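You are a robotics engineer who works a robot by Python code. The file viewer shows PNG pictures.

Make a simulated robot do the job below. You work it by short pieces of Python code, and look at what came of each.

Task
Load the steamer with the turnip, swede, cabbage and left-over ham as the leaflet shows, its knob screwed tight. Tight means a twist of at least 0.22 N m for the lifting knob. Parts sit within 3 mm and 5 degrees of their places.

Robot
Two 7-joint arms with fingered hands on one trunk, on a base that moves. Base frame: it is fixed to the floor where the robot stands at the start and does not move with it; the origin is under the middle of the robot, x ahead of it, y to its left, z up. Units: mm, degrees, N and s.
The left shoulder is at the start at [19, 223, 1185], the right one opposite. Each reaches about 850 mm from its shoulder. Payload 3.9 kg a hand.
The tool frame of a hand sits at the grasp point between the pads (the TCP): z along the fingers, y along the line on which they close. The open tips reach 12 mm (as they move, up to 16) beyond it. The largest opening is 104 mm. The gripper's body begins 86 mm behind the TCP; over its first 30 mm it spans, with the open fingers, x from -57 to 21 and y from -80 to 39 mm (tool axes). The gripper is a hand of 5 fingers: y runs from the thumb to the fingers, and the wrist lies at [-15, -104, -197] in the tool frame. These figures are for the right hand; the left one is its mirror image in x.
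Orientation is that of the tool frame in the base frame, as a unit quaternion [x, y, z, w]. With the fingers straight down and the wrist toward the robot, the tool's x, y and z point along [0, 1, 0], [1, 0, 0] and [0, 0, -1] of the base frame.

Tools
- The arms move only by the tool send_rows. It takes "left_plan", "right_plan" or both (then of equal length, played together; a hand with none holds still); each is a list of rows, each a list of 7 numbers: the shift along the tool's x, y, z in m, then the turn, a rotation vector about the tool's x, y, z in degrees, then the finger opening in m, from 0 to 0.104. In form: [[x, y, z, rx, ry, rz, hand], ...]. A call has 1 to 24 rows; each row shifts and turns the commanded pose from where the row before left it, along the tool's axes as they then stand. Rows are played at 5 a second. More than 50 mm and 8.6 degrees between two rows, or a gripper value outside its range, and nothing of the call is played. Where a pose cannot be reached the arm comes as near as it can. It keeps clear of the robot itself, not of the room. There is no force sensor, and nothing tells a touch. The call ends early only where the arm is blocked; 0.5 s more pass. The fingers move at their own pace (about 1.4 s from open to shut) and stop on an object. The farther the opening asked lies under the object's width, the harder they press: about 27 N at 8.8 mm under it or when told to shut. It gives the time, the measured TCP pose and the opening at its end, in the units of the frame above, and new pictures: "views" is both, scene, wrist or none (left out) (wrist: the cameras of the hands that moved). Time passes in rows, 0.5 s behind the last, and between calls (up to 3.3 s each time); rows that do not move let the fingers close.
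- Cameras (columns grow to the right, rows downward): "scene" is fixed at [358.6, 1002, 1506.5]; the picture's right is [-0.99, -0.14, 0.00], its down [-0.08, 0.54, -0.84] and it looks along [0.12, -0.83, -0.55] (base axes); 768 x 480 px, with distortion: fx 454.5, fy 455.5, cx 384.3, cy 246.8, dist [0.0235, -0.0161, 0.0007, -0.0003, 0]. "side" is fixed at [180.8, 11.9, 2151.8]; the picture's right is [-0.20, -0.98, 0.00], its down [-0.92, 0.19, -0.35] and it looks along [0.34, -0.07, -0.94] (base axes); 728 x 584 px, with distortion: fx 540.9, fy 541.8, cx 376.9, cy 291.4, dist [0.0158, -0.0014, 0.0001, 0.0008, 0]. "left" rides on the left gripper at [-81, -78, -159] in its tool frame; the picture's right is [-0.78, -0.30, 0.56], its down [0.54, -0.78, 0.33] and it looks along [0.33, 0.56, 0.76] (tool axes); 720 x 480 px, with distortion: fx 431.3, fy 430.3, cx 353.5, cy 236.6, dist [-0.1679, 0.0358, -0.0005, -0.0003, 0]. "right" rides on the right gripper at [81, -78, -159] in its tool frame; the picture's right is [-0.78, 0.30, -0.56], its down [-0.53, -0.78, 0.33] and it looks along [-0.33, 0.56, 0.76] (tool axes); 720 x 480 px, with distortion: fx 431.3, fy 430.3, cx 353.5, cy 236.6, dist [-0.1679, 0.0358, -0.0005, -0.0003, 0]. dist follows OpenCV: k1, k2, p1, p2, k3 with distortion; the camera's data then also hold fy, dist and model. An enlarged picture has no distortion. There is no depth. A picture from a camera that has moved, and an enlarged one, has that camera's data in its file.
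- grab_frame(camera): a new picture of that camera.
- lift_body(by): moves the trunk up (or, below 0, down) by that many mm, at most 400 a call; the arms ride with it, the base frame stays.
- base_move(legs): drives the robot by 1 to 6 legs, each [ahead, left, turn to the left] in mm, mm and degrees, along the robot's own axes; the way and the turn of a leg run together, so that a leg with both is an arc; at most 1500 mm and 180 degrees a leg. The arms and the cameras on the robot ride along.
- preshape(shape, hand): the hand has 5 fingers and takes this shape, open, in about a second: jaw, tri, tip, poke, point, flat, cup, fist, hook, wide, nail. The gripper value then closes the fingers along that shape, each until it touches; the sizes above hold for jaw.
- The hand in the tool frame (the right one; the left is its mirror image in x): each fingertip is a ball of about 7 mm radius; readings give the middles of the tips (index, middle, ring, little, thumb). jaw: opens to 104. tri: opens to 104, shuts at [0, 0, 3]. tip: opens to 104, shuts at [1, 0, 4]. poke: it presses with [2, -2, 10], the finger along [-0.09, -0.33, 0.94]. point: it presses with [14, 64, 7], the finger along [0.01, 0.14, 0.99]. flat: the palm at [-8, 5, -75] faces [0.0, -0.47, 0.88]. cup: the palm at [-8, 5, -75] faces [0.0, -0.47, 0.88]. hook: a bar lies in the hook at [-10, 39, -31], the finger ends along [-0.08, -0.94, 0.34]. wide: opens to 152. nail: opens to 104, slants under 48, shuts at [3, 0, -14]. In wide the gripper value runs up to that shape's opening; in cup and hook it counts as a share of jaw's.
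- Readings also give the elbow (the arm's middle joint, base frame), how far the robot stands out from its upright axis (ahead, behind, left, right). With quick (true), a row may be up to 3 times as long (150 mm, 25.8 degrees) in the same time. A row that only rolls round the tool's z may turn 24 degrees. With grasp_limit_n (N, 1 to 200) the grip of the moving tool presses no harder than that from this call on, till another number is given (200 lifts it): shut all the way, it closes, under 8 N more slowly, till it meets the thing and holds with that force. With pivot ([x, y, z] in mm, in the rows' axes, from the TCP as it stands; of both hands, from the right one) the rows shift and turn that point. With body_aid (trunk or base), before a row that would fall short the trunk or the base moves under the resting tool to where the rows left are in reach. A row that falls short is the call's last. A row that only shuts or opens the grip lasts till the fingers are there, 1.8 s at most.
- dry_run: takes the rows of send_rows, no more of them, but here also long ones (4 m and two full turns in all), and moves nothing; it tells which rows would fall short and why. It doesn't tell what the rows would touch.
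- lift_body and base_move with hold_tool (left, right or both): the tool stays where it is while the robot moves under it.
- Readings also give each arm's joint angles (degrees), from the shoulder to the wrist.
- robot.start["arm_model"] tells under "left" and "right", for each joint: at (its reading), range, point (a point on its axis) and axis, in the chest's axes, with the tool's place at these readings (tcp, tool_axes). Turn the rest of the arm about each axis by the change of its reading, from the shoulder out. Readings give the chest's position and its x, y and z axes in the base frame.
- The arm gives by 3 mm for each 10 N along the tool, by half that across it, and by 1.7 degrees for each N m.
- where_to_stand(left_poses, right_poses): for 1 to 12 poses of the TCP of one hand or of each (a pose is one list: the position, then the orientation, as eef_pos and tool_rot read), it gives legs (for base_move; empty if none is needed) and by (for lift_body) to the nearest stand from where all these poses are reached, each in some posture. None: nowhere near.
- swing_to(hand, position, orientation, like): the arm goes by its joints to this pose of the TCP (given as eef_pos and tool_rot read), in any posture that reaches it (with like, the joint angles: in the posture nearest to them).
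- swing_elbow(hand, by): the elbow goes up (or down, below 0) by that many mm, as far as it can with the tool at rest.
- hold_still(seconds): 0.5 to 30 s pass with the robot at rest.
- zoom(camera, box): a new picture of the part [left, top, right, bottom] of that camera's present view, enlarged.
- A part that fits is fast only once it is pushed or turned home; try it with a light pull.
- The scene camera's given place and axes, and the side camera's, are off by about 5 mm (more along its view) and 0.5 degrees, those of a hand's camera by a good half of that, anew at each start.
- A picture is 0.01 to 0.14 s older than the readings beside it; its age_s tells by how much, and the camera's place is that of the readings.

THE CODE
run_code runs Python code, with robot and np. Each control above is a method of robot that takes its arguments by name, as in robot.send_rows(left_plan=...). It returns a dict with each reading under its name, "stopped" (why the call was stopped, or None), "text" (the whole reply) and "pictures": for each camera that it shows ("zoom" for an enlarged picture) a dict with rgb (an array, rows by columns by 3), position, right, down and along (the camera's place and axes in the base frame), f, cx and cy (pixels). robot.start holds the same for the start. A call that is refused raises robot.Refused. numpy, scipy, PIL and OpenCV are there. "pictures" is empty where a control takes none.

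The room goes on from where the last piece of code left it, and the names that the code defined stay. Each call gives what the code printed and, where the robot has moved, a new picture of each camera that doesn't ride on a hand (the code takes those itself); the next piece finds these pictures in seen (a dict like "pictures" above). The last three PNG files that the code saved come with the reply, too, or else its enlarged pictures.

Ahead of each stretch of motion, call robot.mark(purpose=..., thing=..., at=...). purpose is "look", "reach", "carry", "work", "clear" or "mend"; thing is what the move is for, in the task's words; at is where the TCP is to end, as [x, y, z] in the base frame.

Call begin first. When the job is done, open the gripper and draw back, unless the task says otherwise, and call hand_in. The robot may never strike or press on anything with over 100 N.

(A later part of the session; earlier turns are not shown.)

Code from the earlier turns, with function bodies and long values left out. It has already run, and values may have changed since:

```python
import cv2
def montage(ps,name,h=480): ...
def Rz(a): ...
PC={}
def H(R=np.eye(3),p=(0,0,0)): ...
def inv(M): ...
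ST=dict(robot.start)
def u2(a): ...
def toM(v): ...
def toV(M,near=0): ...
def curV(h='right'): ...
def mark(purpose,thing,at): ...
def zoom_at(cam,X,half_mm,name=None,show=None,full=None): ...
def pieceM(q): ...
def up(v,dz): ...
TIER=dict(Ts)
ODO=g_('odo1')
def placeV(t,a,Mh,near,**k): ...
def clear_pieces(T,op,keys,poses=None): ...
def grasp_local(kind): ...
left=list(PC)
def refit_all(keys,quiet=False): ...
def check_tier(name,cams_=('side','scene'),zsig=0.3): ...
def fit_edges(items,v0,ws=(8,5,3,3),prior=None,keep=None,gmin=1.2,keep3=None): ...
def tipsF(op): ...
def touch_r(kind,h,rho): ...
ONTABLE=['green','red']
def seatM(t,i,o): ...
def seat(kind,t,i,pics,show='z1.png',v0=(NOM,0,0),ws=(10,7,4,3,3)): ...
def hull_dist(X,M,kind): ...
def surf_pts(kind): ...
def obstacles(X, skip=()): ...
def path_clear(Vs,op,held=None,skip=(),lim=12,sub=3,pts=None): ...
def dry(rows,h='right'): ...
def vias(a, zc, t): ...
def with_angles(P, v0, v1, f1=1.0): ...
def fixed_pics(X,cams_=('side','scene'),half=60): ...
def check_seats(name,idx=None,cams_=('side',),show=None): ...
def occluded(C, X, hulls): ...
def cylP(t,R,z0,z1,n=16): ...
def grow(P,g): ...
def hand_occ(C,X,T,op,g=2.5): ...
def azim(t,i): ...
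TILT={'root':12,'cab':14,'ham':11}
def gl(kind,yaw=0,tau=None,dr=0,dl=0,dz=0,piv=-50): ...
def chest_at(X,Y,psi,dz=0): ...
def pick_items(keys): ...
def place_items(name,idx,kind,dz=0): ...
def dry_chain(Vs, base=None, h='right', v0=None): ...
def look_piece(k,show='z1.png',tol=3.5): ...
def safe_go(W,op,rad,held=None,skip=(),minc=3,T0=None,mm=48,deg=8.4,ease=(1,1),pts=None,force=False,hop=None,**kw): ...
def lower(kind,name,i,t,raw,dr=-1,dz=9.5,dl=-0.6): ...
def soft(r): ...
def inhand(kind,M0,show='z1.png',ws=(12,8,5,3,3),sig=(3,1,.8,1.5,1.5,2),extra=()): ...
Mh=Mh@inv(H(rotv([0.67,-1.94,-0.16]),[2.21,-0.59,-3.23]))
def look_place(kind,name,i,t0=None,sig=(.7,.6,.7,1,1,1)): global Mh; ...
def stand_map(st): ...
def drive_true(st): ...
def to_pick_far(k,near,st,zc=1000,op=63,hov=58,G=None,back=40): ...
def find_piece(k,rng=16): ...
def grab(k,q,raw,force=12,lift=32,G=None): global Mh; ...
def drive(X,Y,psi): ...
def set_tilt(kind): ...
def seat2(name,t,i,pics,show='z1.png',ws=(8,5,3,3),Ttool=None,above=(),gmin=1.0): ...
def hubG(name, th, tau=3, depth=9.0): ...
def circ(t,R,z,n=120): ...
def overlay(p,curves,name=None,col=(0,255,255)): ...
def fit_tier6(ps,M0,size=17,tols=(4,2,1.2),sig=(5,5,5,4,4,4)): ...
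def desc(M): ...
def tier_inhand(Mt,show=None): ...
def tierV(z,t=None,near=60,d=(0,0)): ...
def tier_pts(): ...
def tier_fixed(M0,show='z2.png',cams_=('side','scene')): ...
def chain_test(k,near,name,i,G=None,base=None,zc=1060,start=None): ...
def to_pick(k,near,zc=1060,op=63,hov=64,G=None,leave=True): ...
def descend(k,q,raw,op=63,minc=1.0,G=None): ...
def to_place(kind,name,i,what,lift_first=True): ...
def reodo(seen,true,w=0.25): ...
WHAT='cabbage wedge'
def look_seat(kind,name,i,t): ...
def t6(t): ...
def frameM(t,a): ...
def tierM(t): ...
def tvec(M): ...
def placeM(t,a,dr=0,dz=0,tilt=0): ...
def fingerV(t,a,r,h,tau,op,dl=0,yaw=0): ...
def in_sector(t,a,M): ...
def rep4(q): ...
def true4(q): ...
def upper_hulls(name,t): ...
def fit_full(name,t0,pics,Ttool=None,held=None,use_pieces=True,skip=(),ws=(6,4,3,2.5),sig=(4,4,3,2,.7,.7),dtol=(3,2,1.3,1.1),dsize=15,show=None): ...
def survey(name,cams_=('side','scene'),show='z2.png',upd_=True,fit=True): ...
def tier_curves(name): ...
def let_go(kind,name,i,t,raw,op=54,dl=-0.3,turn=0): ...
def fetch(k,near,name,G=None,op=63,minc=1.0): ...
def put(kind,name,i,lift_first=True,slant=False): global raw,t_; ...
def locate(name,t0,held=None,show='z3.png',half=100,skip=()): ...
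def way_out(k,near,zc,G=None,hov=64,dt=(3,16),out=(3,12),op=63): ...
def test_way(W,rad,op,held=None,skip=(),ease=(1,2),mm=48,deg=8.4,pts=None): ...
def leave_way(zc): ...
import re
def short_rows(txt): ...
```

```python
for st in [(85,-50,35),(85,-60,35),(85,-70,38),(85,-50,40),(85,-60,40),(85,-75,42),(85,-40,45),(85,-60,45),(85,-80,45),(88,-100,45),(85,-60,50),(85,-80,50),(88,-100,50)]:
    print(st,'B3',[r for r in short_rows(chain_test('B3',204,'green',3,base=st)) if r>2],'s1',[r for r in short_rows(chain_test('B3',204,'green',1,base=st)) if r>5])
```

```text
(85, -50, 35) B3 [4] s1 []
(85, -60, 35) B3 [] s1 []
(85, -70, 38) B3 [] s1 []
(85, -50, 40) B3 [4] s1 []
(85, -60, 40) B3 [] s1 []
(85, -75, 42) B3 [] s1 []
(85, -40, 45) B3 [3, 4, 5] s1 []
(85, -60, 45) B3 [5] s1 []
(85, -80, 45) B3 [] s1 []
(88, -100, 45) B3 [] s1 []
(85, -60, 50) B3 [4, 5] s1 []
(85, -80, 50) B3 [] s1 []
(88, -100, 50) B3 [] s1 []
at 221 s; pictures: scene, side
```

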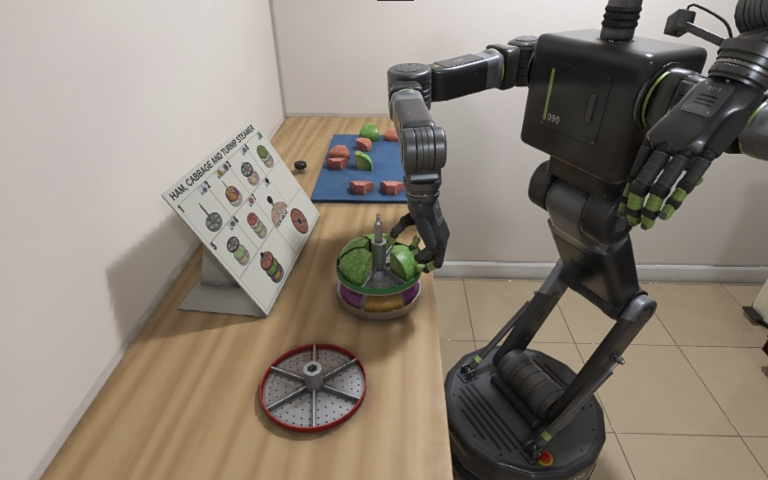

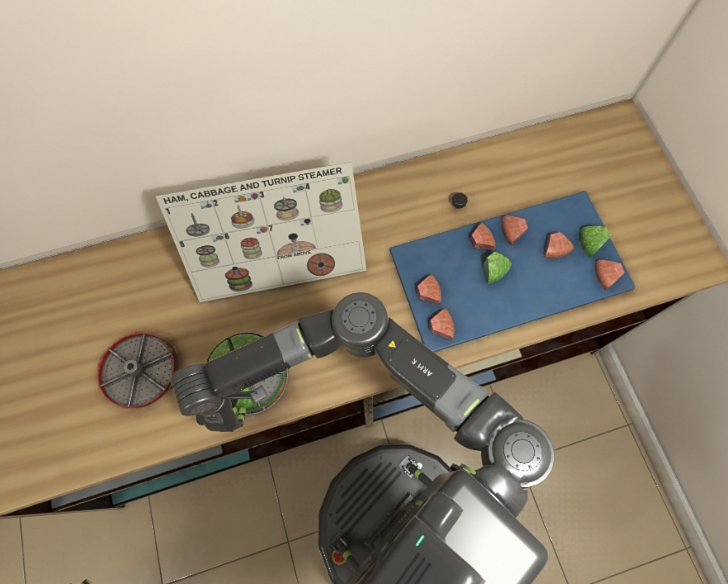

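```python
print(ST['robot x, y, heading'],ODO)
g=pieceM(PC['B6']['q'])@grasp_local('cab')
for op in (63,60,58): print(op,clear_pieces(g,op-.7,left))
print(chain_test('B6',93,'green',1,base=(110,-300,25)))
```

```text
[55.2, -43.8, 35.1] [-2.85  1.33  0.03]
63 {'B5': (1.3, 'middle'), 'B6': (2.8, 'index'), 'floor': 3.2}
60 {'B5': (2.3, 'middle'), 'B6': (1.5, 'index'), 'floor': 3.4}
58 {'B5': (3.0, 'middle'), 'B6': (0.6, 'index'), 'floor': 3.5}
right hand would fall short: row 1, 2, 8, 9, 10, 11, 12 (row 1: joint 2 at its end (1 is at the shoulder); short by 234.0 mm and 7.0 degrees; no clear posture reaches the last pose from here; it does with the base 212.0 mm ahead and 212.0 to the left; with body_aid the robot looks for a place from which the rows are in reach)
at 221 s; pictures: scene, side
```

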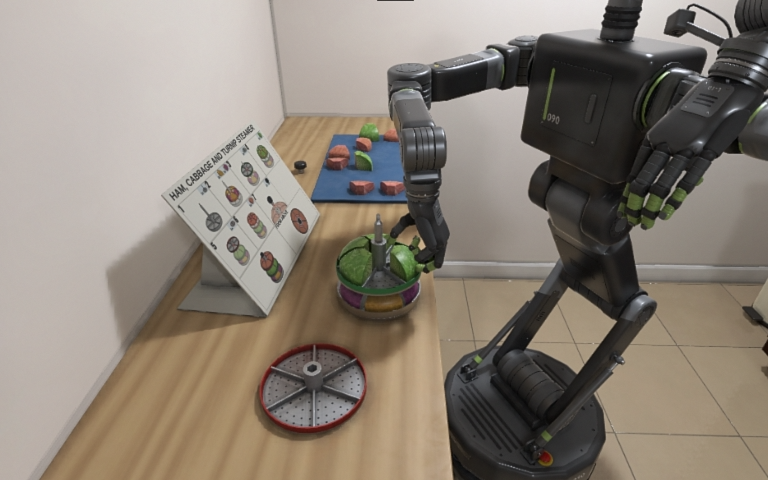

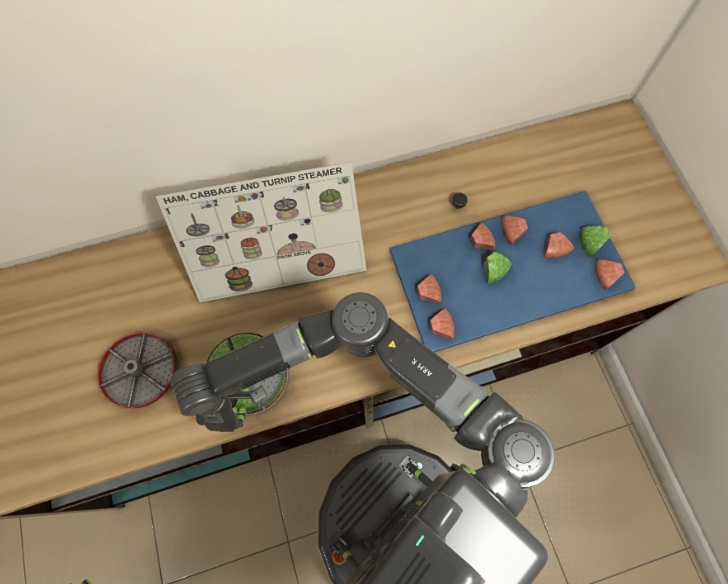

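```python
refit_all(left)
to_pick_far('B6',93,(110,-300,25),zc=1060,op=62,hov=64)
survey('green',show='z3.png')
q,raw=find_piece('B6')
```

```text
15 rows {} clear {}
t=224.9 right V [ 646.6 -252.  1005.3  103.4    4.7   -0.1] open 60.3 q [68, 86, -76, 81, 122, -74, -81] elbow [409.0, -464.0, 1259.0] stopped None
base [110.1, -299.6, 24.7] None t 227.4
2 rows {} clear {}
t=228.9 right V [ 656.7 -649.6  977.4   93.2    4.9   -0.2] open 60.3 q [64, 86, -77, 74, 125, -74, -90] elbow [383.0, -778.0, 1256.0] stopped None
green off the post [-0.5  0.3] z 953.9 yaw 0.76 tilt [-0.04 -0.02] {'d': 42, 'c': 665, 'p': 0, 'rib': 378} 0.26
green 0 off [-0.4  1.1  0.8] middle 1.1 worst corner 1.6 against the base 2.5 0.33 192
green 2 off [0.6 0.7 0.3] middle 0.9 worst corner 1.1 against the base 1.7 0.22 174
green 4 off [-1.6  0.6 -0.2] middle 1.7 worst corner 1.8 against the base 2.2 0.14 129
green 5 off [ 0.4 -0.8 -0.9] middle 0.9 worst corner 1.4 against the base 0.2 0.36 201
B6 seen [ 655.4  -649.42  897.16   93.52] diff [-1.29 -1.01  1.64  0.05] 0.41 203
from map [-1.3 -1.   1.6  0. ]
at 229 s; pictures: scene, side, z3.png, z1.png
```

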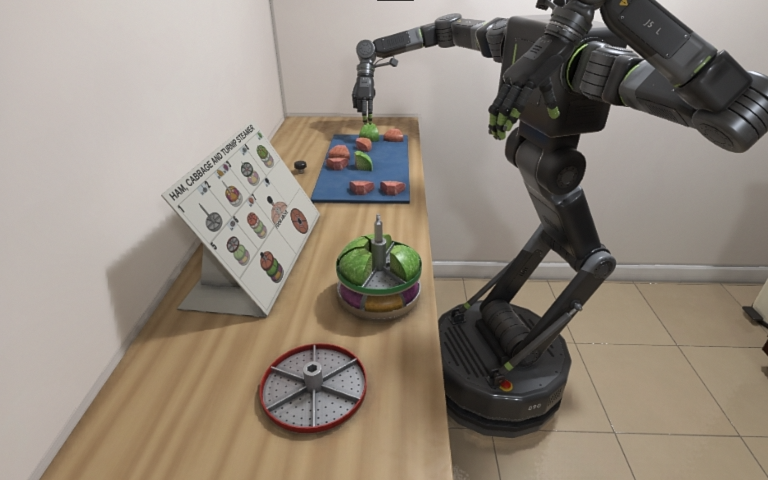

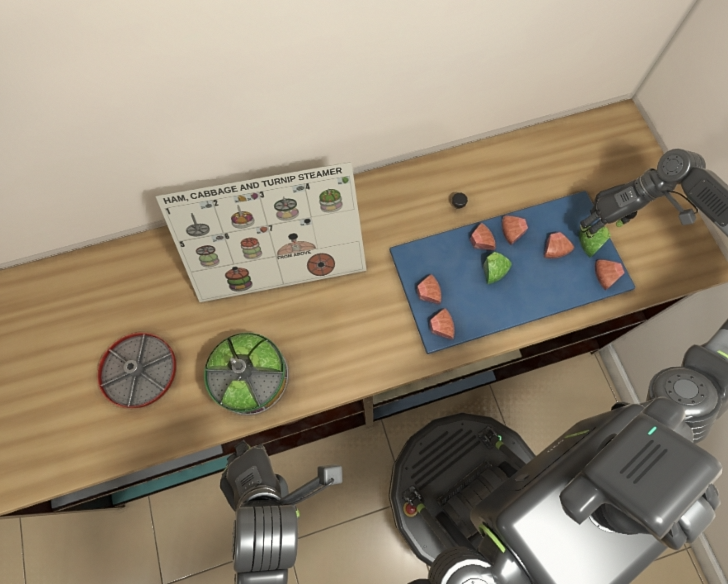

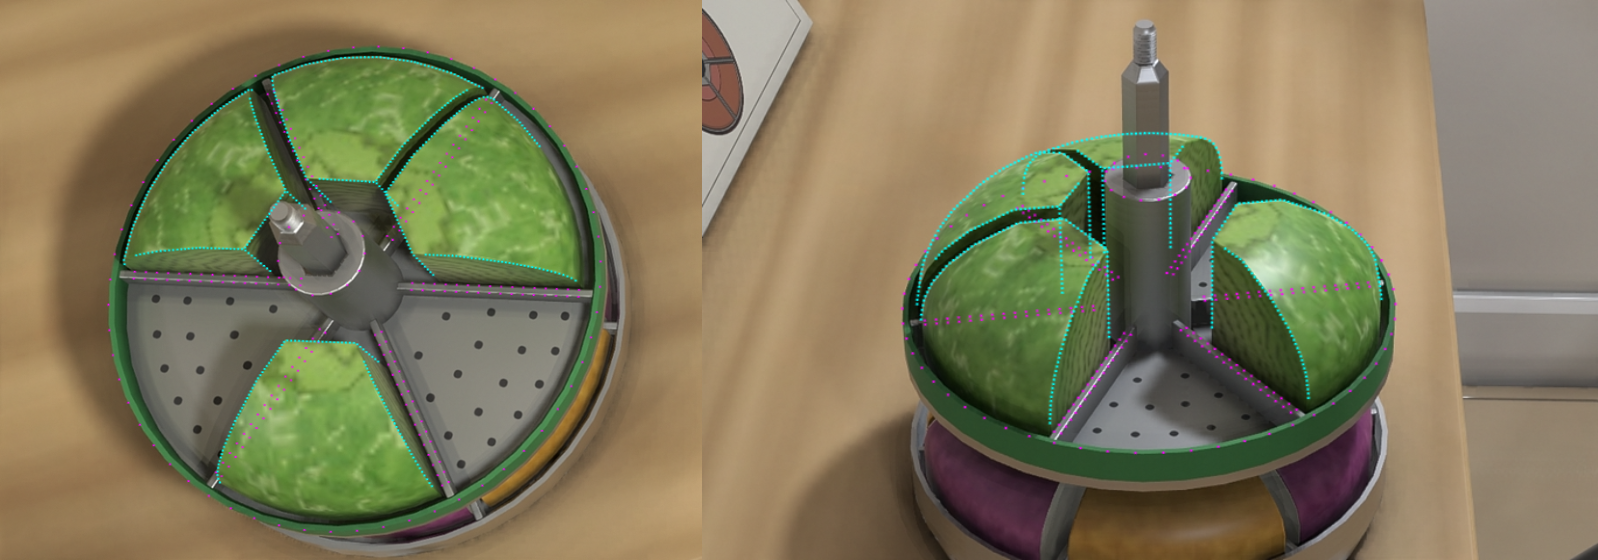

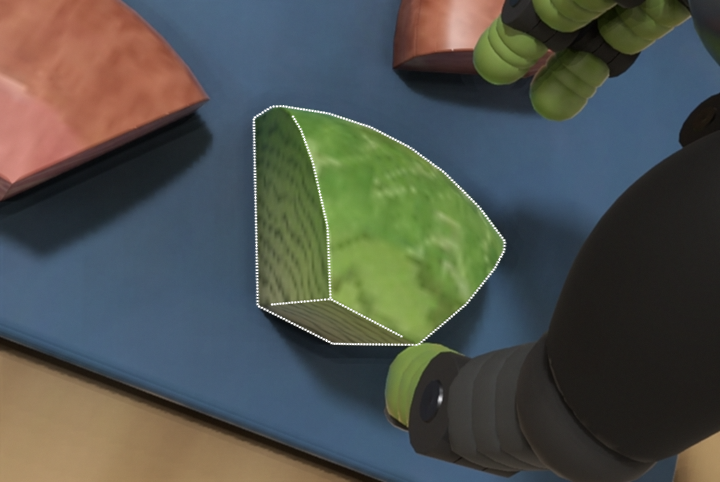

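```python
q2,raw2=descend('B6',q,raw,op=62,minc=0.3)
grab('B6',q2,raw2,lift=85)
```

```text
4 rows {} clear {'B6': (1.7, 'index', 2.7), 'B5': (2.9, 'middle', 2.7)}
t=230.2 right V [ 654.3 -650.   913.3   93.9    4.9    0.2] open 60.3 q [57, 82, -80, 69, 129, -67, -97] elbow [398.0, -766.0, 1237.0] stopped None
B6 seen [ 655.25 -649.24  895.87   93.93] diff [-0.15  0.18 -1.29  0.41] 0.49 150
hand off [-0.4 -0.7  0.5 -0.1  0.   0.3]
shut on 47.3
t=233.0 right V [ 655.  -650.5  998.9   93.9    5.     0.1] open 46.9 q [63, 87, -73, 75, 124, -77, -88] elbow [381.0, -778.0, 1256.0] stopped None
in hand shift [-0.7 -0.4  0.7 -1.   0.3 -0.2] 0.3 156 tips r,y,z [[87.2, 8.3, 11.7], [87.3, -7.2, 10.9], [24.8, -0.2, 17.2]] dist [4.9 4.9 4.3]
at 233 s; pictures: scene, side, z1.png, z2.png
```

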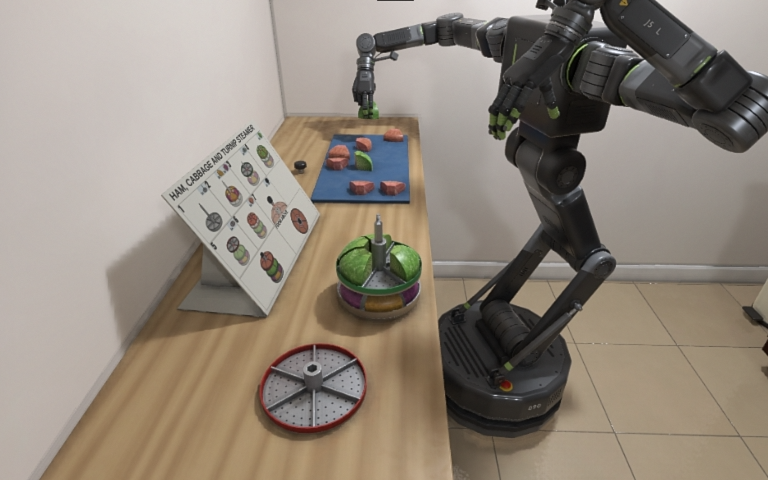

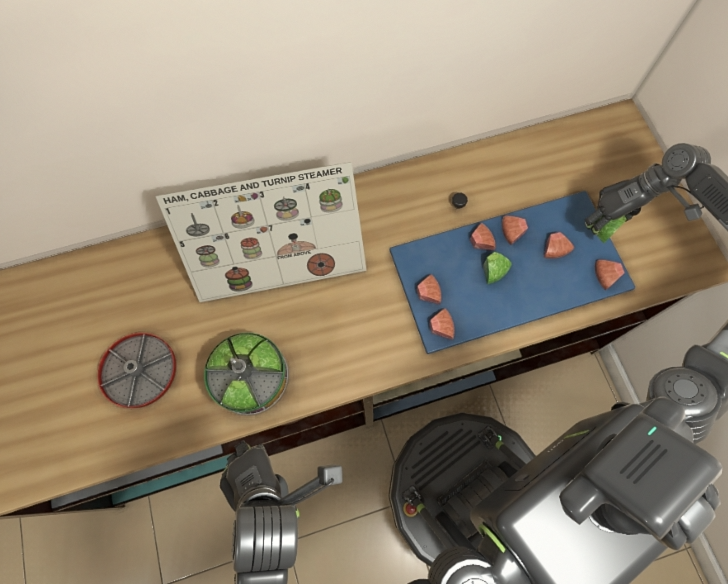

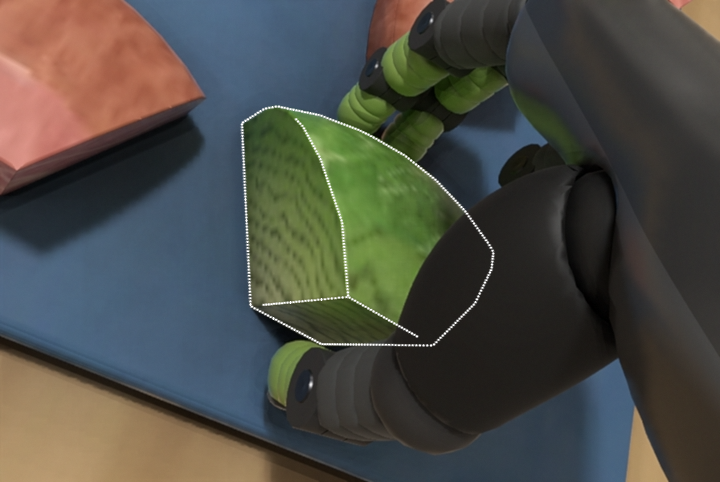

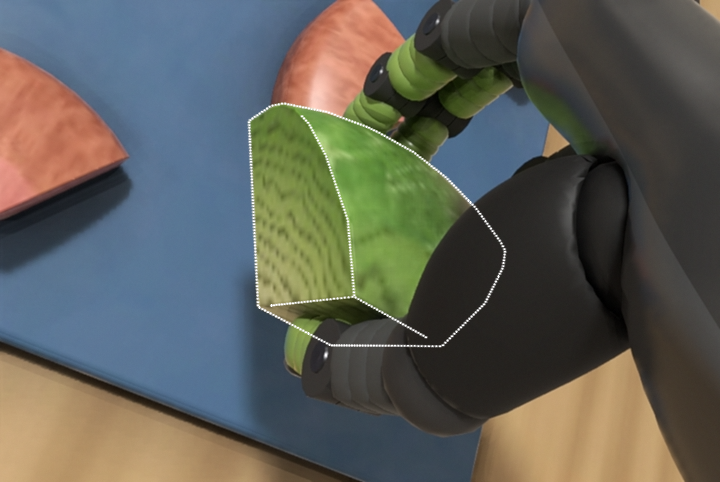

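```python
t=rep4(TIER['green']); mark('carry',WHAT,placeV(t,azim(t,1),Mh,azim(t,1),dr=-1,dz=9.5,tilt=TILT['cab']))
drive_true((85,-82,45))
put('cab','green',1,lift_first=False)
```

```text
base [86.8, -85.3, 44.8] None t 235.2
tilt 14.3
17 rows {} clear {'green0': (9.1, 'held', 16.0), 'green2': (11.3, 'held', 16.0)}
t=239.1 right V [ 463.6  309.1 1023.7  106.6   18.9    1.5] open 46.8 q [81, 8, -78, 60, 82, -77, -11] elbow [501.0, -24.0, 1228.0] stopped None
in hand shift [-0.1 -0.5  0.1  0.3  0.4  0.4] 0.37 157 tips r,y,z [[88.1, 10.2, 10.7], [87.0, -8.0, 10.8], [23.7, -0.5, 16.1]] dist [5.9 4.6 5.4]
tier [481.43 243.44 953.44  16.41  -0.27  -0.01] diff [-1.3  0.4 -0.4  0.  -0.2  0. ] {'d': 23, 'c': 136, 'p': 239, 'rib': 72} 0.24
wedge in sector [ 5.9 -2.4 46.7  0.3 14.3  0.4]
tilt 14.7
{'hub': (3.4, 'thumb'), 'post': (10.3, 'thumb'), 'rim': (-0.2, 'middle')}
t=240.9 right V [464.7 299.1 987.9 106.5  19.5   1.1] open 46.8 q [78, 9, -80, 61, 80, -74, -11] elbow [500.0, -32.0, 1206.0] stopped None
in hand shift [ 0.1 -0.3  0.2 -0.3 -0.1 -0.2] 0.39 138 tips r,y,z [[88.0, 10.5, 10.5], [87.0, -7.7, 10.5], [23.6, -0.4, 16.0]] dist [5.8 4.6 5.4]
tier [481.21 243.37 954.81  16.07  -0.15   0.09] diff [-0.2 -0.1  1.4 -0.3  0.1  0.1] {'d': 16, 'c': 108, 'p': 215, 'rib': 49} 0.23
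wedge in sector [-3.5 -1.2  9.8  0.3 14.9 -0.3]
t=243.6 right V [ 463.1  300.6 1000.1  105.9   36.3   -0.1] open 60.9 q [83, -6, -84, 37, 80, -88, -18] elbow [440.0, 32.0, 1232.0] stopped None
tier [481.45 243.   953.36  16.07  -0.26  -0.06] diff [ 0.2 -0.4 -1.4  0.  -0.1 -0.2] {'d': 11, 'c': 146, 'p': 230, 'rib': 75} 0.37
seated off [-0.1 -0.3 -0.9] 0.22 91 tips [[87.4, 8.7, 21.2], [86.9, -9.0, 21.3], [27.5, 1.1, 66.7]]
at 244 s; pictures: scene, side, z2.png, z3.png, z1.png
```

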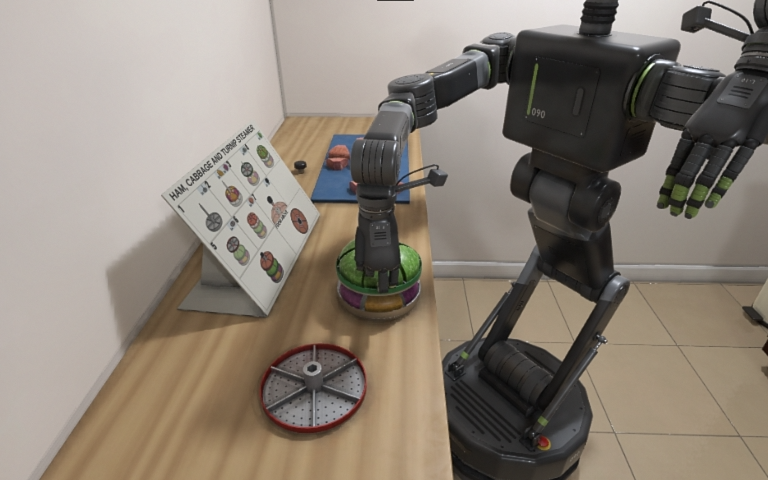

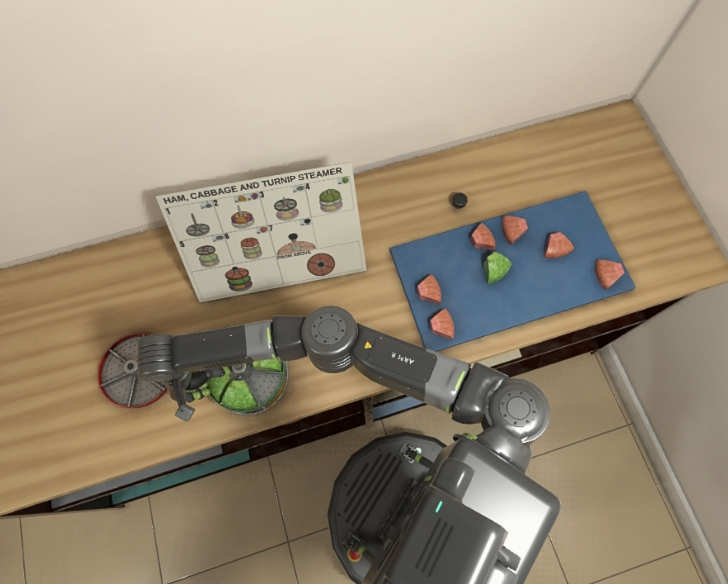

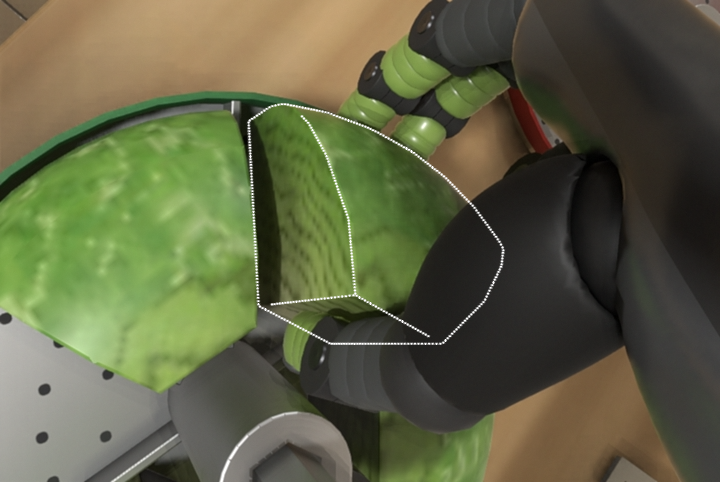

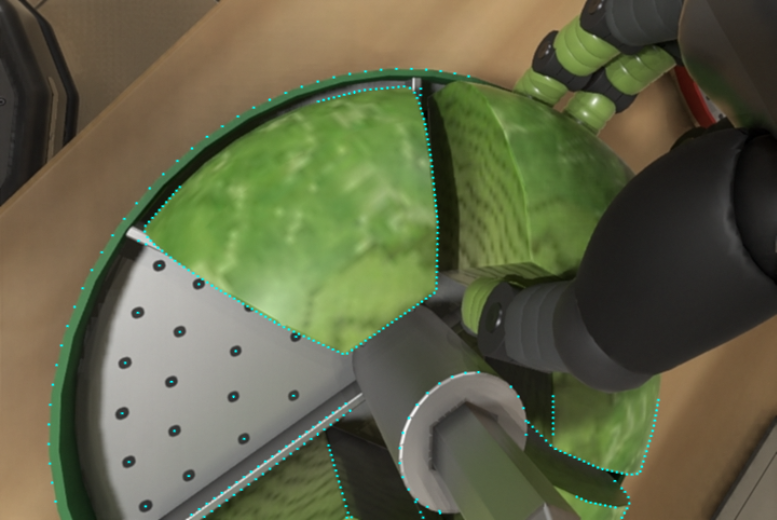

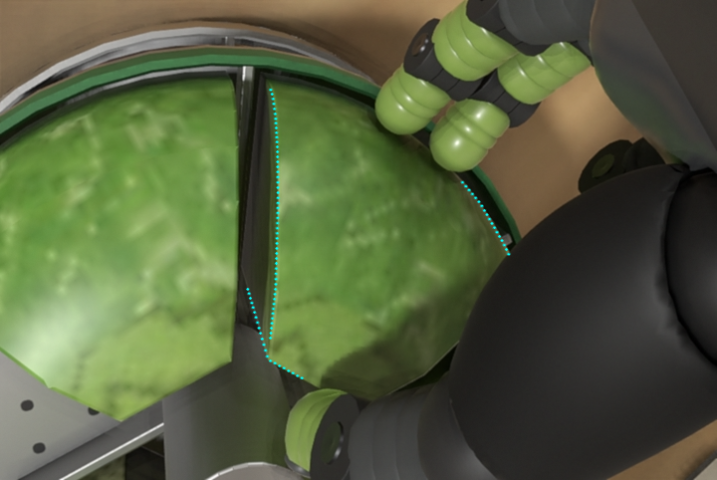

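```python
def leave_way(zc):
    c=curV(); t=rep4(TIER['base']); d=c[:2]-t[:2]; a=np.degrees(np.arctan2(d[1],d[0]))
    if -30<a<=130 and c[4]>20:
        w0=c+np.r_[3*u2(a)+[0,0,10],0,-2,0]; w1=np.r_[c[:2]+14*u2(a)[:2],zc,c[3],c[4]-12,c[5]]
    else:
        w0=c+np.r_[5*u2(a)+[0,0,8],0,0,0]; w1=np.r_[c[:2]+18*u2(a)[:2],zc,c[3:]]
    return [w0,w1],[w1[:3]]+vias(a,zc,t)[::-1]
print(clear_pieces(pieceM(PC['B3']['q'])@grasp_local('cab'),62.3,left))
fetch('B3',204,'green')
```

```text
{'B3': (2.8, 'index'), 'floor': 3.2}
20 rows {} clear {}
t=248.7 right V [ 630.5 -385.9  974.9  204.6    4.8   -0.2] open 63.8 q [58, 99, -79, 90, 101, -101, -170] elbow [465.0, -484.0, 1288.0] stopped None
green off the post [-0.5  0.3] z 953.8 yaw 0.62 tilt [-0.02 -0.01] {'d': 17, 'c': 495, 'p': 0, 'rib': 210} 0.23
green 0 off [-0.4  0.9  0.6] middle 1.0 worst corner 1.4 against the base 2.2 0.36 178
green 1 off [-0.1 -0.4 -0.9] middle 0.4 worst corner 1.0 against the base 0.7 0.28 200
green 2 off [0.5 0.5 0.2] middle 0.7 worst corner 0.9 against the base 1.5 0.24 166
green 4 off [-1.5  0.5 -0.3] middle 1.6 worst corner 1.8 against the base 2.1 0.15 129
green 5 off [ 0.4 -0.9 -1. ] middle 1.0 worst corner 1.6 against the base 0.2 0.34 200
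B3 seen [ 632.43 -387.24  897.55  204.95] diff [ 1.3  -2.07  2.03  0.19] 0.33 169
4 rows {} clear {'B3': (2.7, 'index', 3.0), 'C3': (12.0, 'thumb', 3.0)}
t=250.0 right V [ 632.9 -385.6  915.3  205.1    5.2   -0.2] open 63.8 q [53, 95, -84, 87, 101, -91, -171] elbow [477.0, -471.0, 1274.0] stopped None
B3 seen [ 630.83 -386.52  896.62  205.  ] diff [-1.6   0.73 -0.93  0.05] 0.26 113
hand off [ 0.6 -0.1  1.2  0.1  0.3 -0.1]
shut on 46.7
t=252.7 right V [ 631.7 -385.9  947.8  205.1    5.2   -0.2] open 46.2 q [55, 98, -80, 89, 101, -96, -170] elbow [471.0, -478.0, 1282.0] stopped None
in hand shift [-2.5  0.2  0.1 -0.4  1.   0.3] 0.27 158 tips r,y,z [[88.9, 9.3, 13.0], [88.7, -8.9, 12.5], [25.0, -0.3, 18.8]] dist [6.6 6.4 4.1]
at 253 s; pictures: scene, side, z3.png, z1.png, z2.png
```

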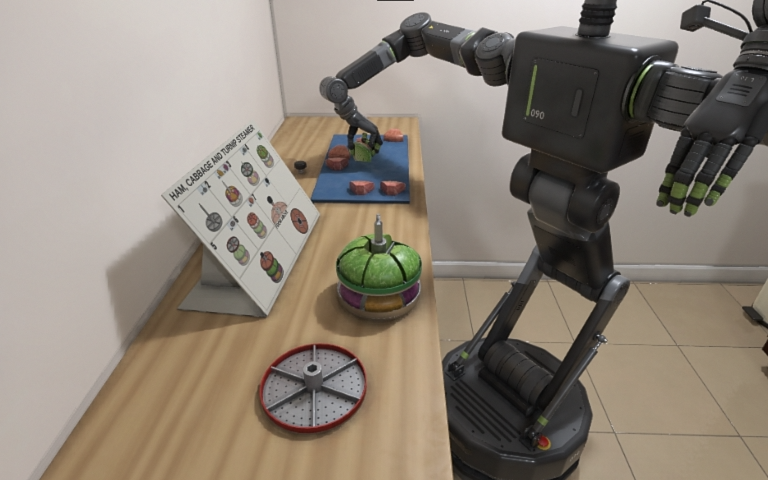

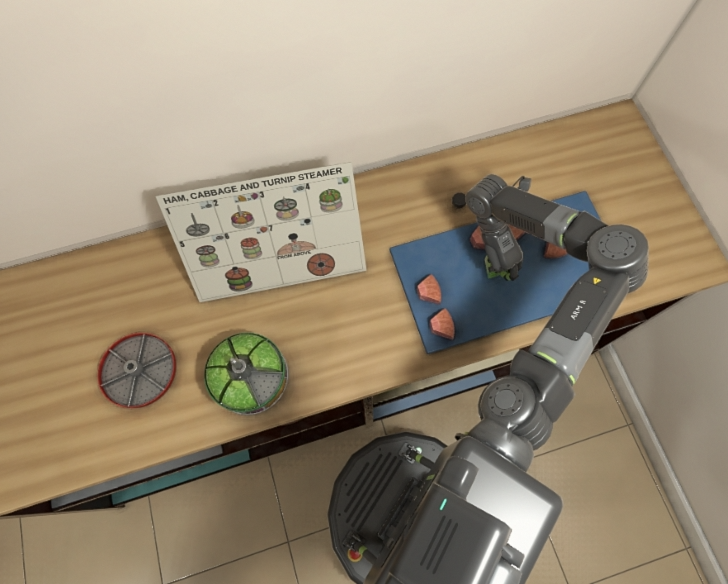

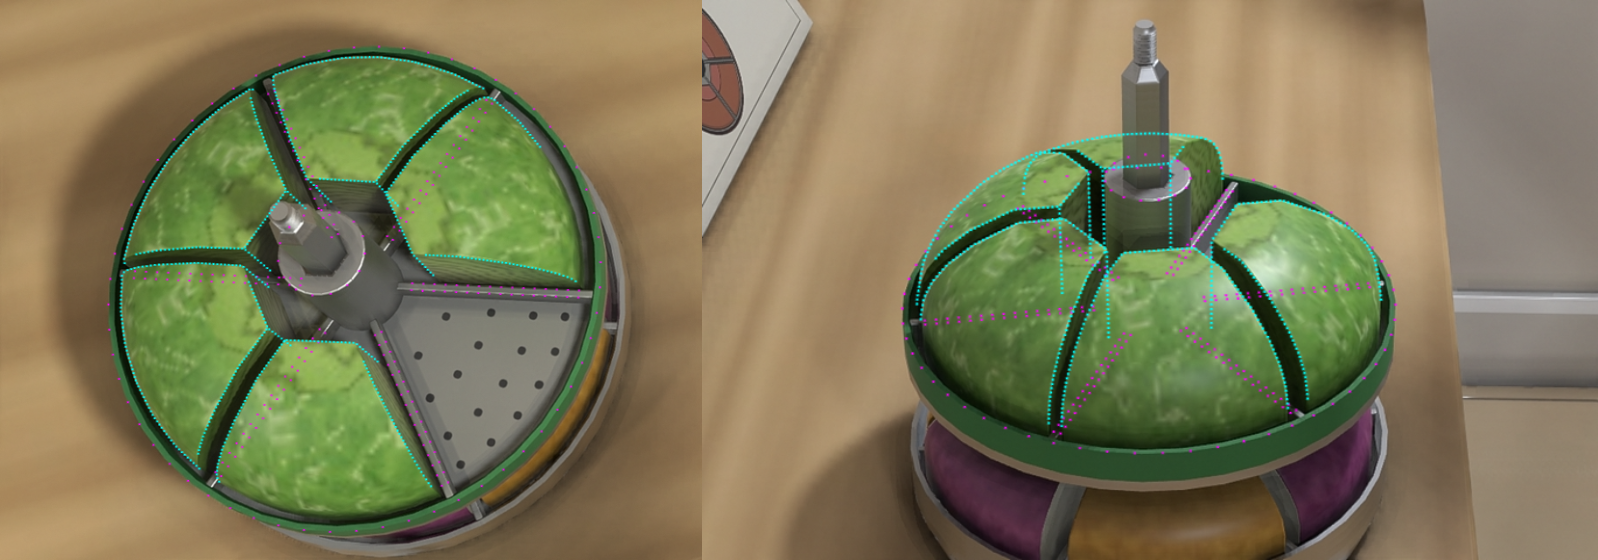

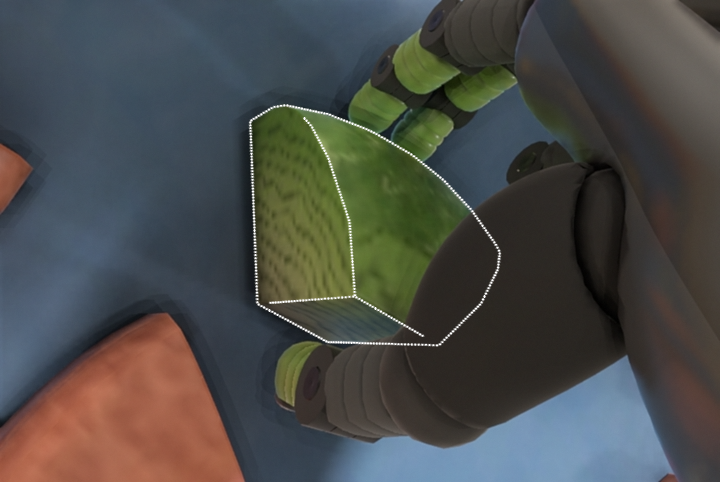

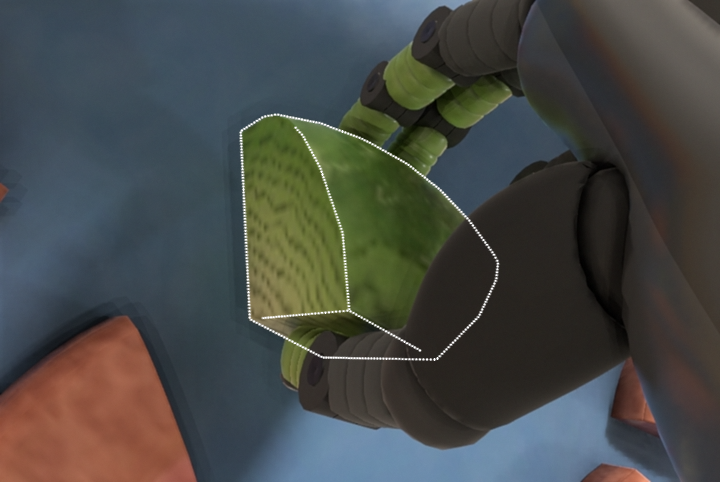

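```python
put('cab','green',3)
```

```text
tilt 14.8
16 rows {} clear {'green4': (10.1, 'held', 15.0), 'green2': (10.2, 'held', 15.0)}
t=257.0 right V [ 434.4  194.  1022.   226.1   18.9    0.5] open 46.0 q [84, 17, -85, 82, 100, -100, -115] elbow [528.0, -64.0, 1236.0] stopped None
in hand shift [-0.1 -0.1 -0.3  0.   0.3 -0. ] 0.28 147 tips r,y,z [[88.9, 9.4, 13.5], [88.7, -8.8, 12.9], [25.0, -0.3, 19.0]] dist [6.6 6.4 4. ]
tier [483.   242.39 954.64  16.26   0.04  -0.25] diff [-0.  -0.2  0.9  0.   0.1 -0.2] {'d': 2, 'c': 90, 'p': 343, 'rib': 28} 0.32
wedge in sector [ 3.4  0.2 43.7 -0.2 14.8  0.1]
tilt 15.0
{'hub': (5.8, 'thumb'), 'post': (12.6, 'thumb'), 'rim': (2.2, 'middle')}
t=258.0 right V [437.3 196.4 988.5 226.5  19.1   0.2] open 46.0 q [82, 16, -88, 80, 98, -97, -117] elbow [527.0, -60.0, 1223.0] stopped None
in hand shift [ 0.4 -0.4 -0.2 -0.3 -0.2  0.3] 0.4 131 tips r,y,z [[88.6, 9.5, 13.7], [88.4, -8.7, 13.0], [24.7, 0.2, 19.3]] dist [6.4 6.1 4.3]
tier [482.41 243.   954.79  16.16   0.12  -0.28] diff [-0.6  0.6  0.2 -0.1  0.1 -0. ] {'d': 0, 'c': 71, 'p': 302, 'rib': 13} 0.25
wedge in sector [-0.6  0.1  9.4  0.5 14.8 -0.4]
t=260.4 right V [ 439.8  199.8 1000.9  226.3   36.2    0.2] open 60.0 q [84, 21, -91, 97, 85, -88, -106] elbow [542.0, -87.0, 1234.0] stopped None
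tier [483.04 243.2  953.64  16.2   -0.12  -0.11] diff [ 0.6  0.2 -1.2  0.  -0.2  0.2] {'d': 0, 'c': 83, 'p': 341, 'rib': 19} 0.4
seated off [ 0.4 -0.1 -0.8] 0.28 93 tips [[87.0, 9.2, 22.7], [87.8, -8.0, 21.4], [27.8, 0.8, 66.7]]
at 260 s; pictures: scene, side, z2.png, z3.png, z1.png
```

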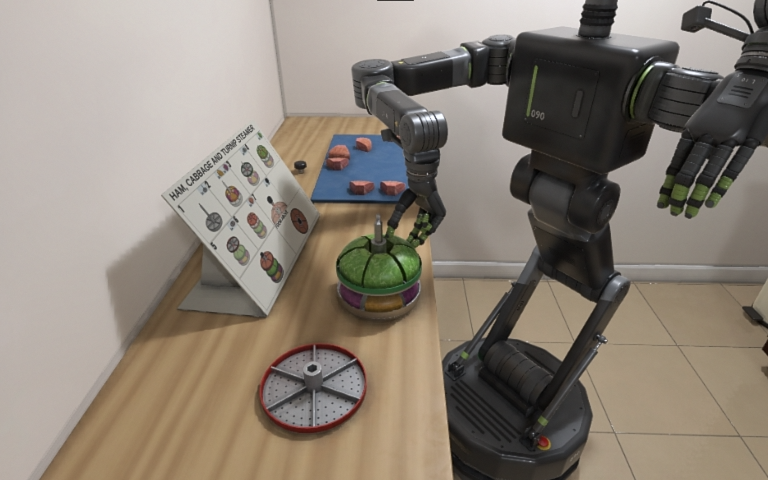

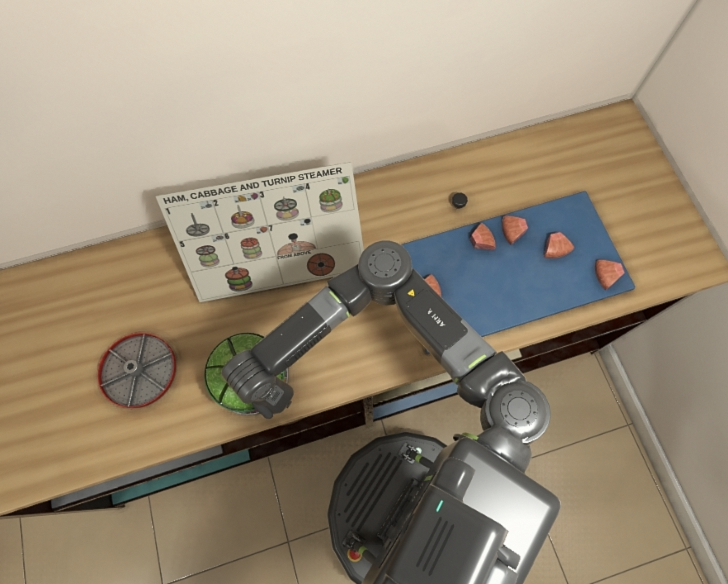

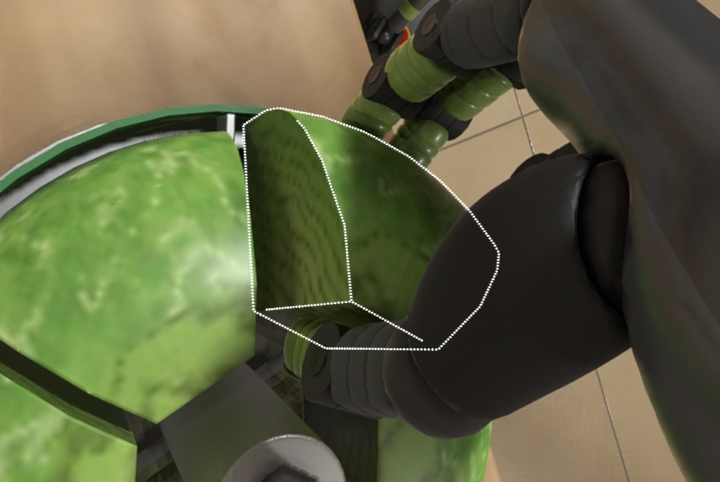

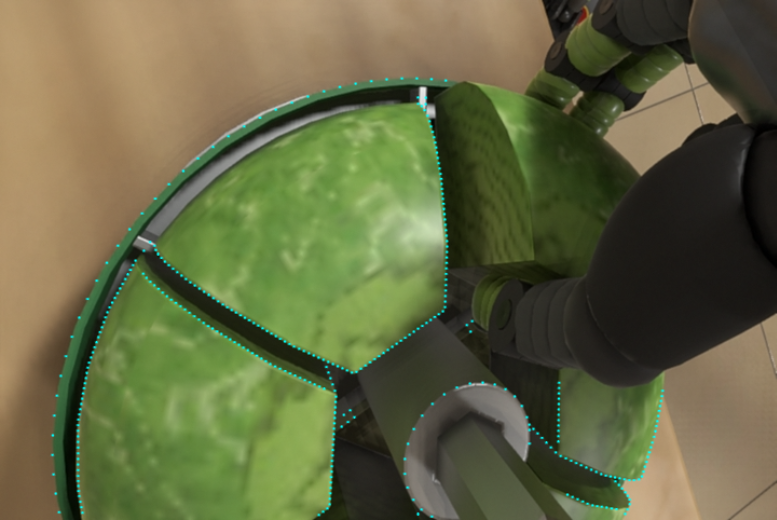

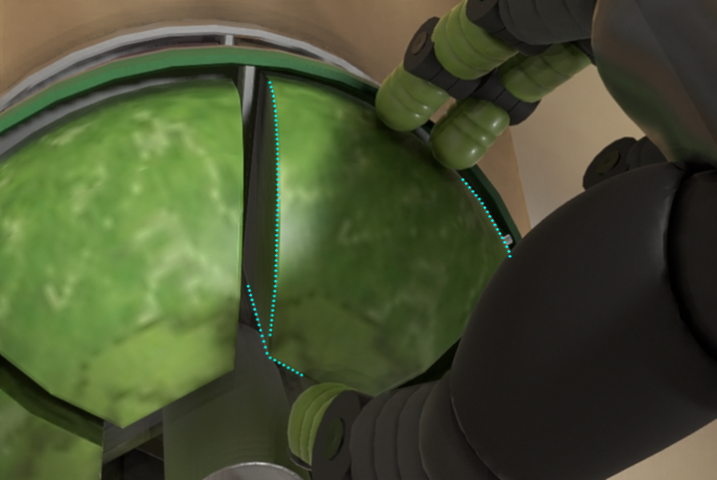

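```python
ims=[zoom_at(c,np.array(TIER['red'][:3])+[0,0,20],100)['rgb'] for c in ('side','scene')]
montage([cv2.resize(i,None,fx=560/i.shape[0],fy=560/i.shape[0]) for i in ims],'z1.png')
print(TIER,ONTABLE)
```

```text
{'green': array([480.02, 244.63, 953.77,  16.27,  -0.02,  -0.01]), 'red': array([550.41, 504.16, 885.87, -14.82]), 'base': array([480.56, 244.32, 895.94,  15.64])} ['red']
at 260 s; pictures: z1.png
```

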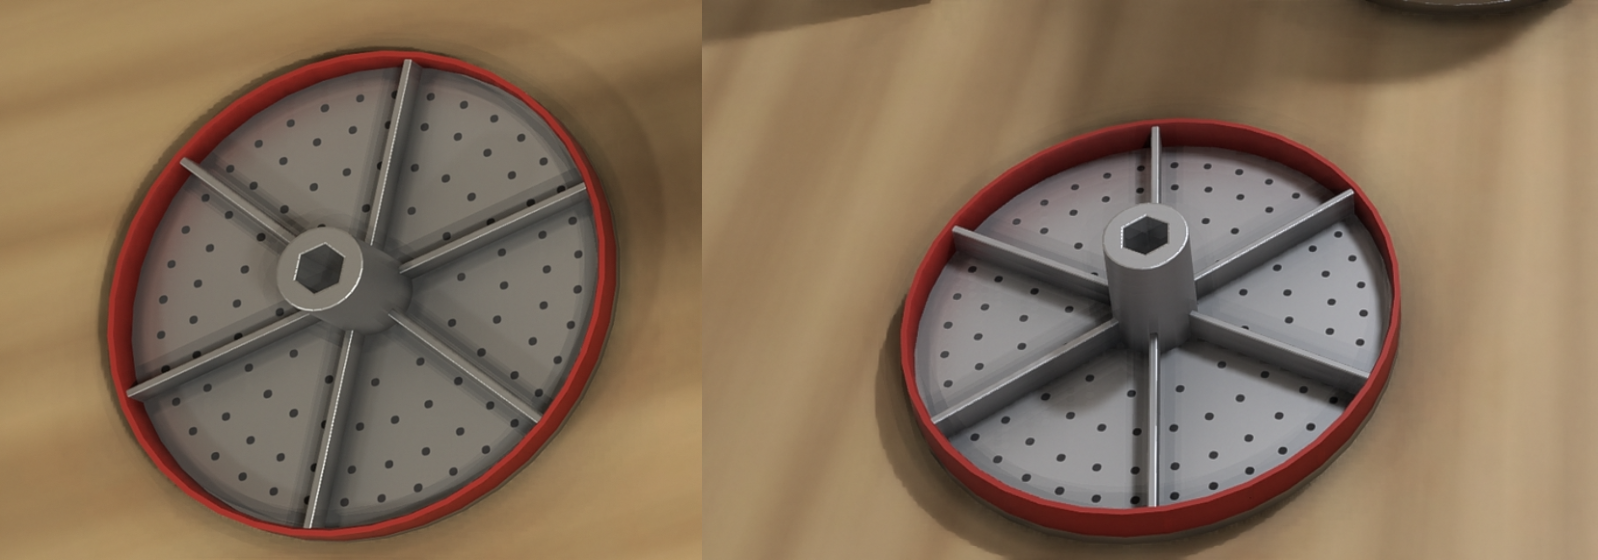

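```python
tr=rep4(TIER['red']); tb=rep4(TIER['base'])
def red_chain(th,turn,base):
    Gh=hubG('red',th); g=toV(H(np.eye(3),tr[:3])@Gh,th); Mt_=inv(toM(g))@H(Rz(tr[3]),tr[:3])
    pv=lambda z:toV(H(Rz(tr[3]+turn),[tb[0],tb[1],z])@inv(Mt_),th+turn)
    c=curV(); 
    return short_rows(dry_chain([up(c,100),up(g,220),up(g,70),g,up(g,205),pv(1092),pv(1022),pv(1100)],base))
for st in [(75,20,45),(70,80,45),(65,140,45),(60,200,45),(70,80,60),(75,20,60),(65,140,30),(60,200,30),(55,260,20)]:
    print(st,[(th,turn,[r for r in red_chain(th,turn,st) if r>1]) for th,turn in [(70,30.4),(100,30.4),(130,-29.6)]])
```

```text
(75, 20, 45) [(70, 30.4, []), (100, 30.4, [2, 3, 4, 5]), (130, -29.6, [2, 3, 4, 5, 6])]
(70, 80, 45) [(70, 30.4, []), (100, 30.4, []), (130, -29.6, [2, 3, 4, 5])]
(65, 140, 45) [(70, 30.4, []), (100, 30.4, []), (130, -29.6, [])]
(60, 200, 45) [(70, 30.4, []), (100, 30.4, []), (130, -29.6, [])]
(70, 80, 60) [(70, 30.4, []), (100, 30.4, []), (130, -29.6, [])]
(75, 20, 60) [(70, 30.4, []), (100, 30.4, []), (130, -29.6, [4, 5])]
(65, 140, 30) [(70, 30.4, []), (100, 30.4, []), (130, -29.6, [2, 3, 4, 5])]
(60, 200, 30) [(70, 30.4, []), (100, 30.4, []), (130, -29.6, [])]
(55, 260, 20) [(70, 30.4, []), (100, 30.4, []), (130, -29.6, [])]
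at 260 s; pictures: scene, side
```

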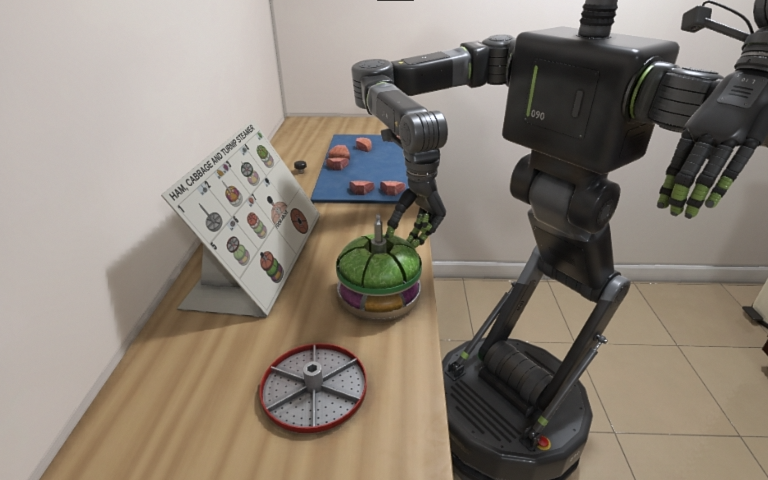

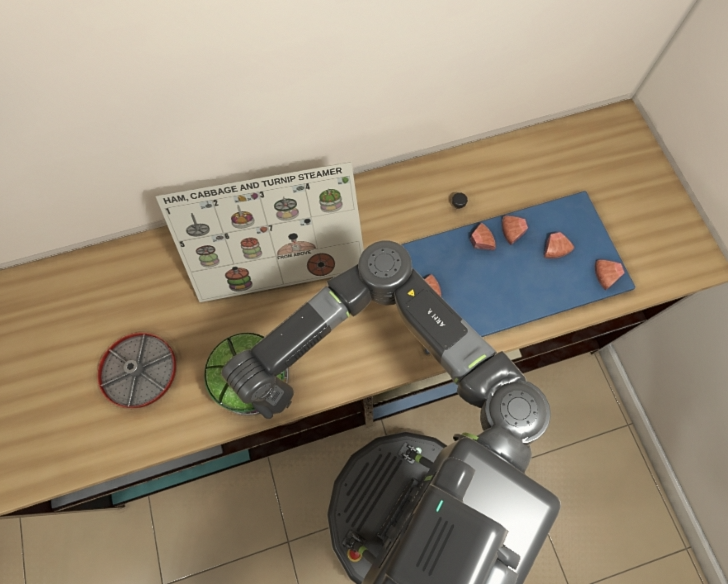

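```python
red_table=TIER['red'].copy()
TIER['red']=np.r_[TIER['base'][:2],1021.9,TIER['base'][3],0,0]
try:
    for st in [(75,20,45),(75,0,45),(75,-20,50),(75,0,55),(72,40,40)]:
        print(st,'tier',[(th,[r for r in red_chain(th,30.4,st) if r>1]) for th in (40,55,70)],[(k,i,[r for r in short_rows(chain_test(k,n,'red',i,base=st)) if r>2]) for k,n,i in [('A1',-89,4),('B1',-86,5),('C3',-78,0)]])
    for st in [(85,-85,45),(88,-100,45),(90,-120,45),(92,-140,45),(90,-120,50),(92,-140,55),(90,-120,35)]:
        print(st,[(k,i,[r for r in short_rows(chain_test(k,n,'red',i,base=st)) if r>2]) for k,n,i in [('C4',90,1),('B5',183,3),('A6',90,2)]])
finally: TIER['red']=red_table
```

```text
(75, 20, 45) tier [(40, [2, 3, 4, 5, 6, 7, 8]), (55, []), (70, [])] [('A1', 4, [3, 6, 7, 8, 9, 10, 11, 12]), ('B1', 5, []), ('C3', 0, [])]
(75, 0, 45) tier [(40, [2, 3, 4, 5, 6, 7, 8]), (55, [4]), (70, [4, 5])] [('A1', 4, [3, 6, 7, 8, 9, 10, 11, 12]), ('B1', 5, []), ('C3', 0, [])]
(75, -20, 50) tier [(40, [2, 3, 4, 5, 6, 7, 8]), (55, [4]), (70, [4, 5])] [('A1', 4, [3, 4, 6, 7, 8, 9, 10, 11, 12]), ('B1', 5, []), ('C3', 0, [])]
(75, 0, 55) tier [(40, [2, 3, 4, 5, 6, 7, 8]), (55, []), (70, [])] [('A1', 4, [3, 4, 5, 6, 7, 8, 9, 10, 11, 12]), ('B1', 5, []), ('C3', 0, [])]
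(72, 40, 40) tier [(40, [2, 3, 4, 5, 6, 7, 8]), (55, []), (70, [])] [('A1', 4, [3, 6, 7, 8, 9, 10, 11, 12]), ('B1', 5, []), ('C3', 0, [])]
(85, -85, 45) [('C4', 1, []), ('B5', 3, [3, 4, 5, 6]), ('A6', 2, [])]
(88, -100, 45) [('C4', 1, []), ('B5', 3, [3, 4, 5, 6]), ('A6', 2, [])]
(90, -120, 45) [('C4', 1, []), ('B5', 3, [3, 4, 5]), ('A6', 2, [])]
(92, -140, 45) [('C4', 1, []), ('B5', 3, [3, 4, 5]), ('A6', 2, [])]
(90, -120, 50) [('C4', 1, []), ('B5', 3, [3, 4, 5]), ('A6', 2, [])]
(92, -140, 55) [('C4', 1, []), ('B5', 3, [3, 4, 5]), ('A6', 2, [8, 9, 10, 11, 12])]
(90, -120, 35) [('C4', 1, [11, 12]), ('B5', 3, [3, 4, 5]), ('A6', 2, [])]
at 260 s; pictures: scene, side
```

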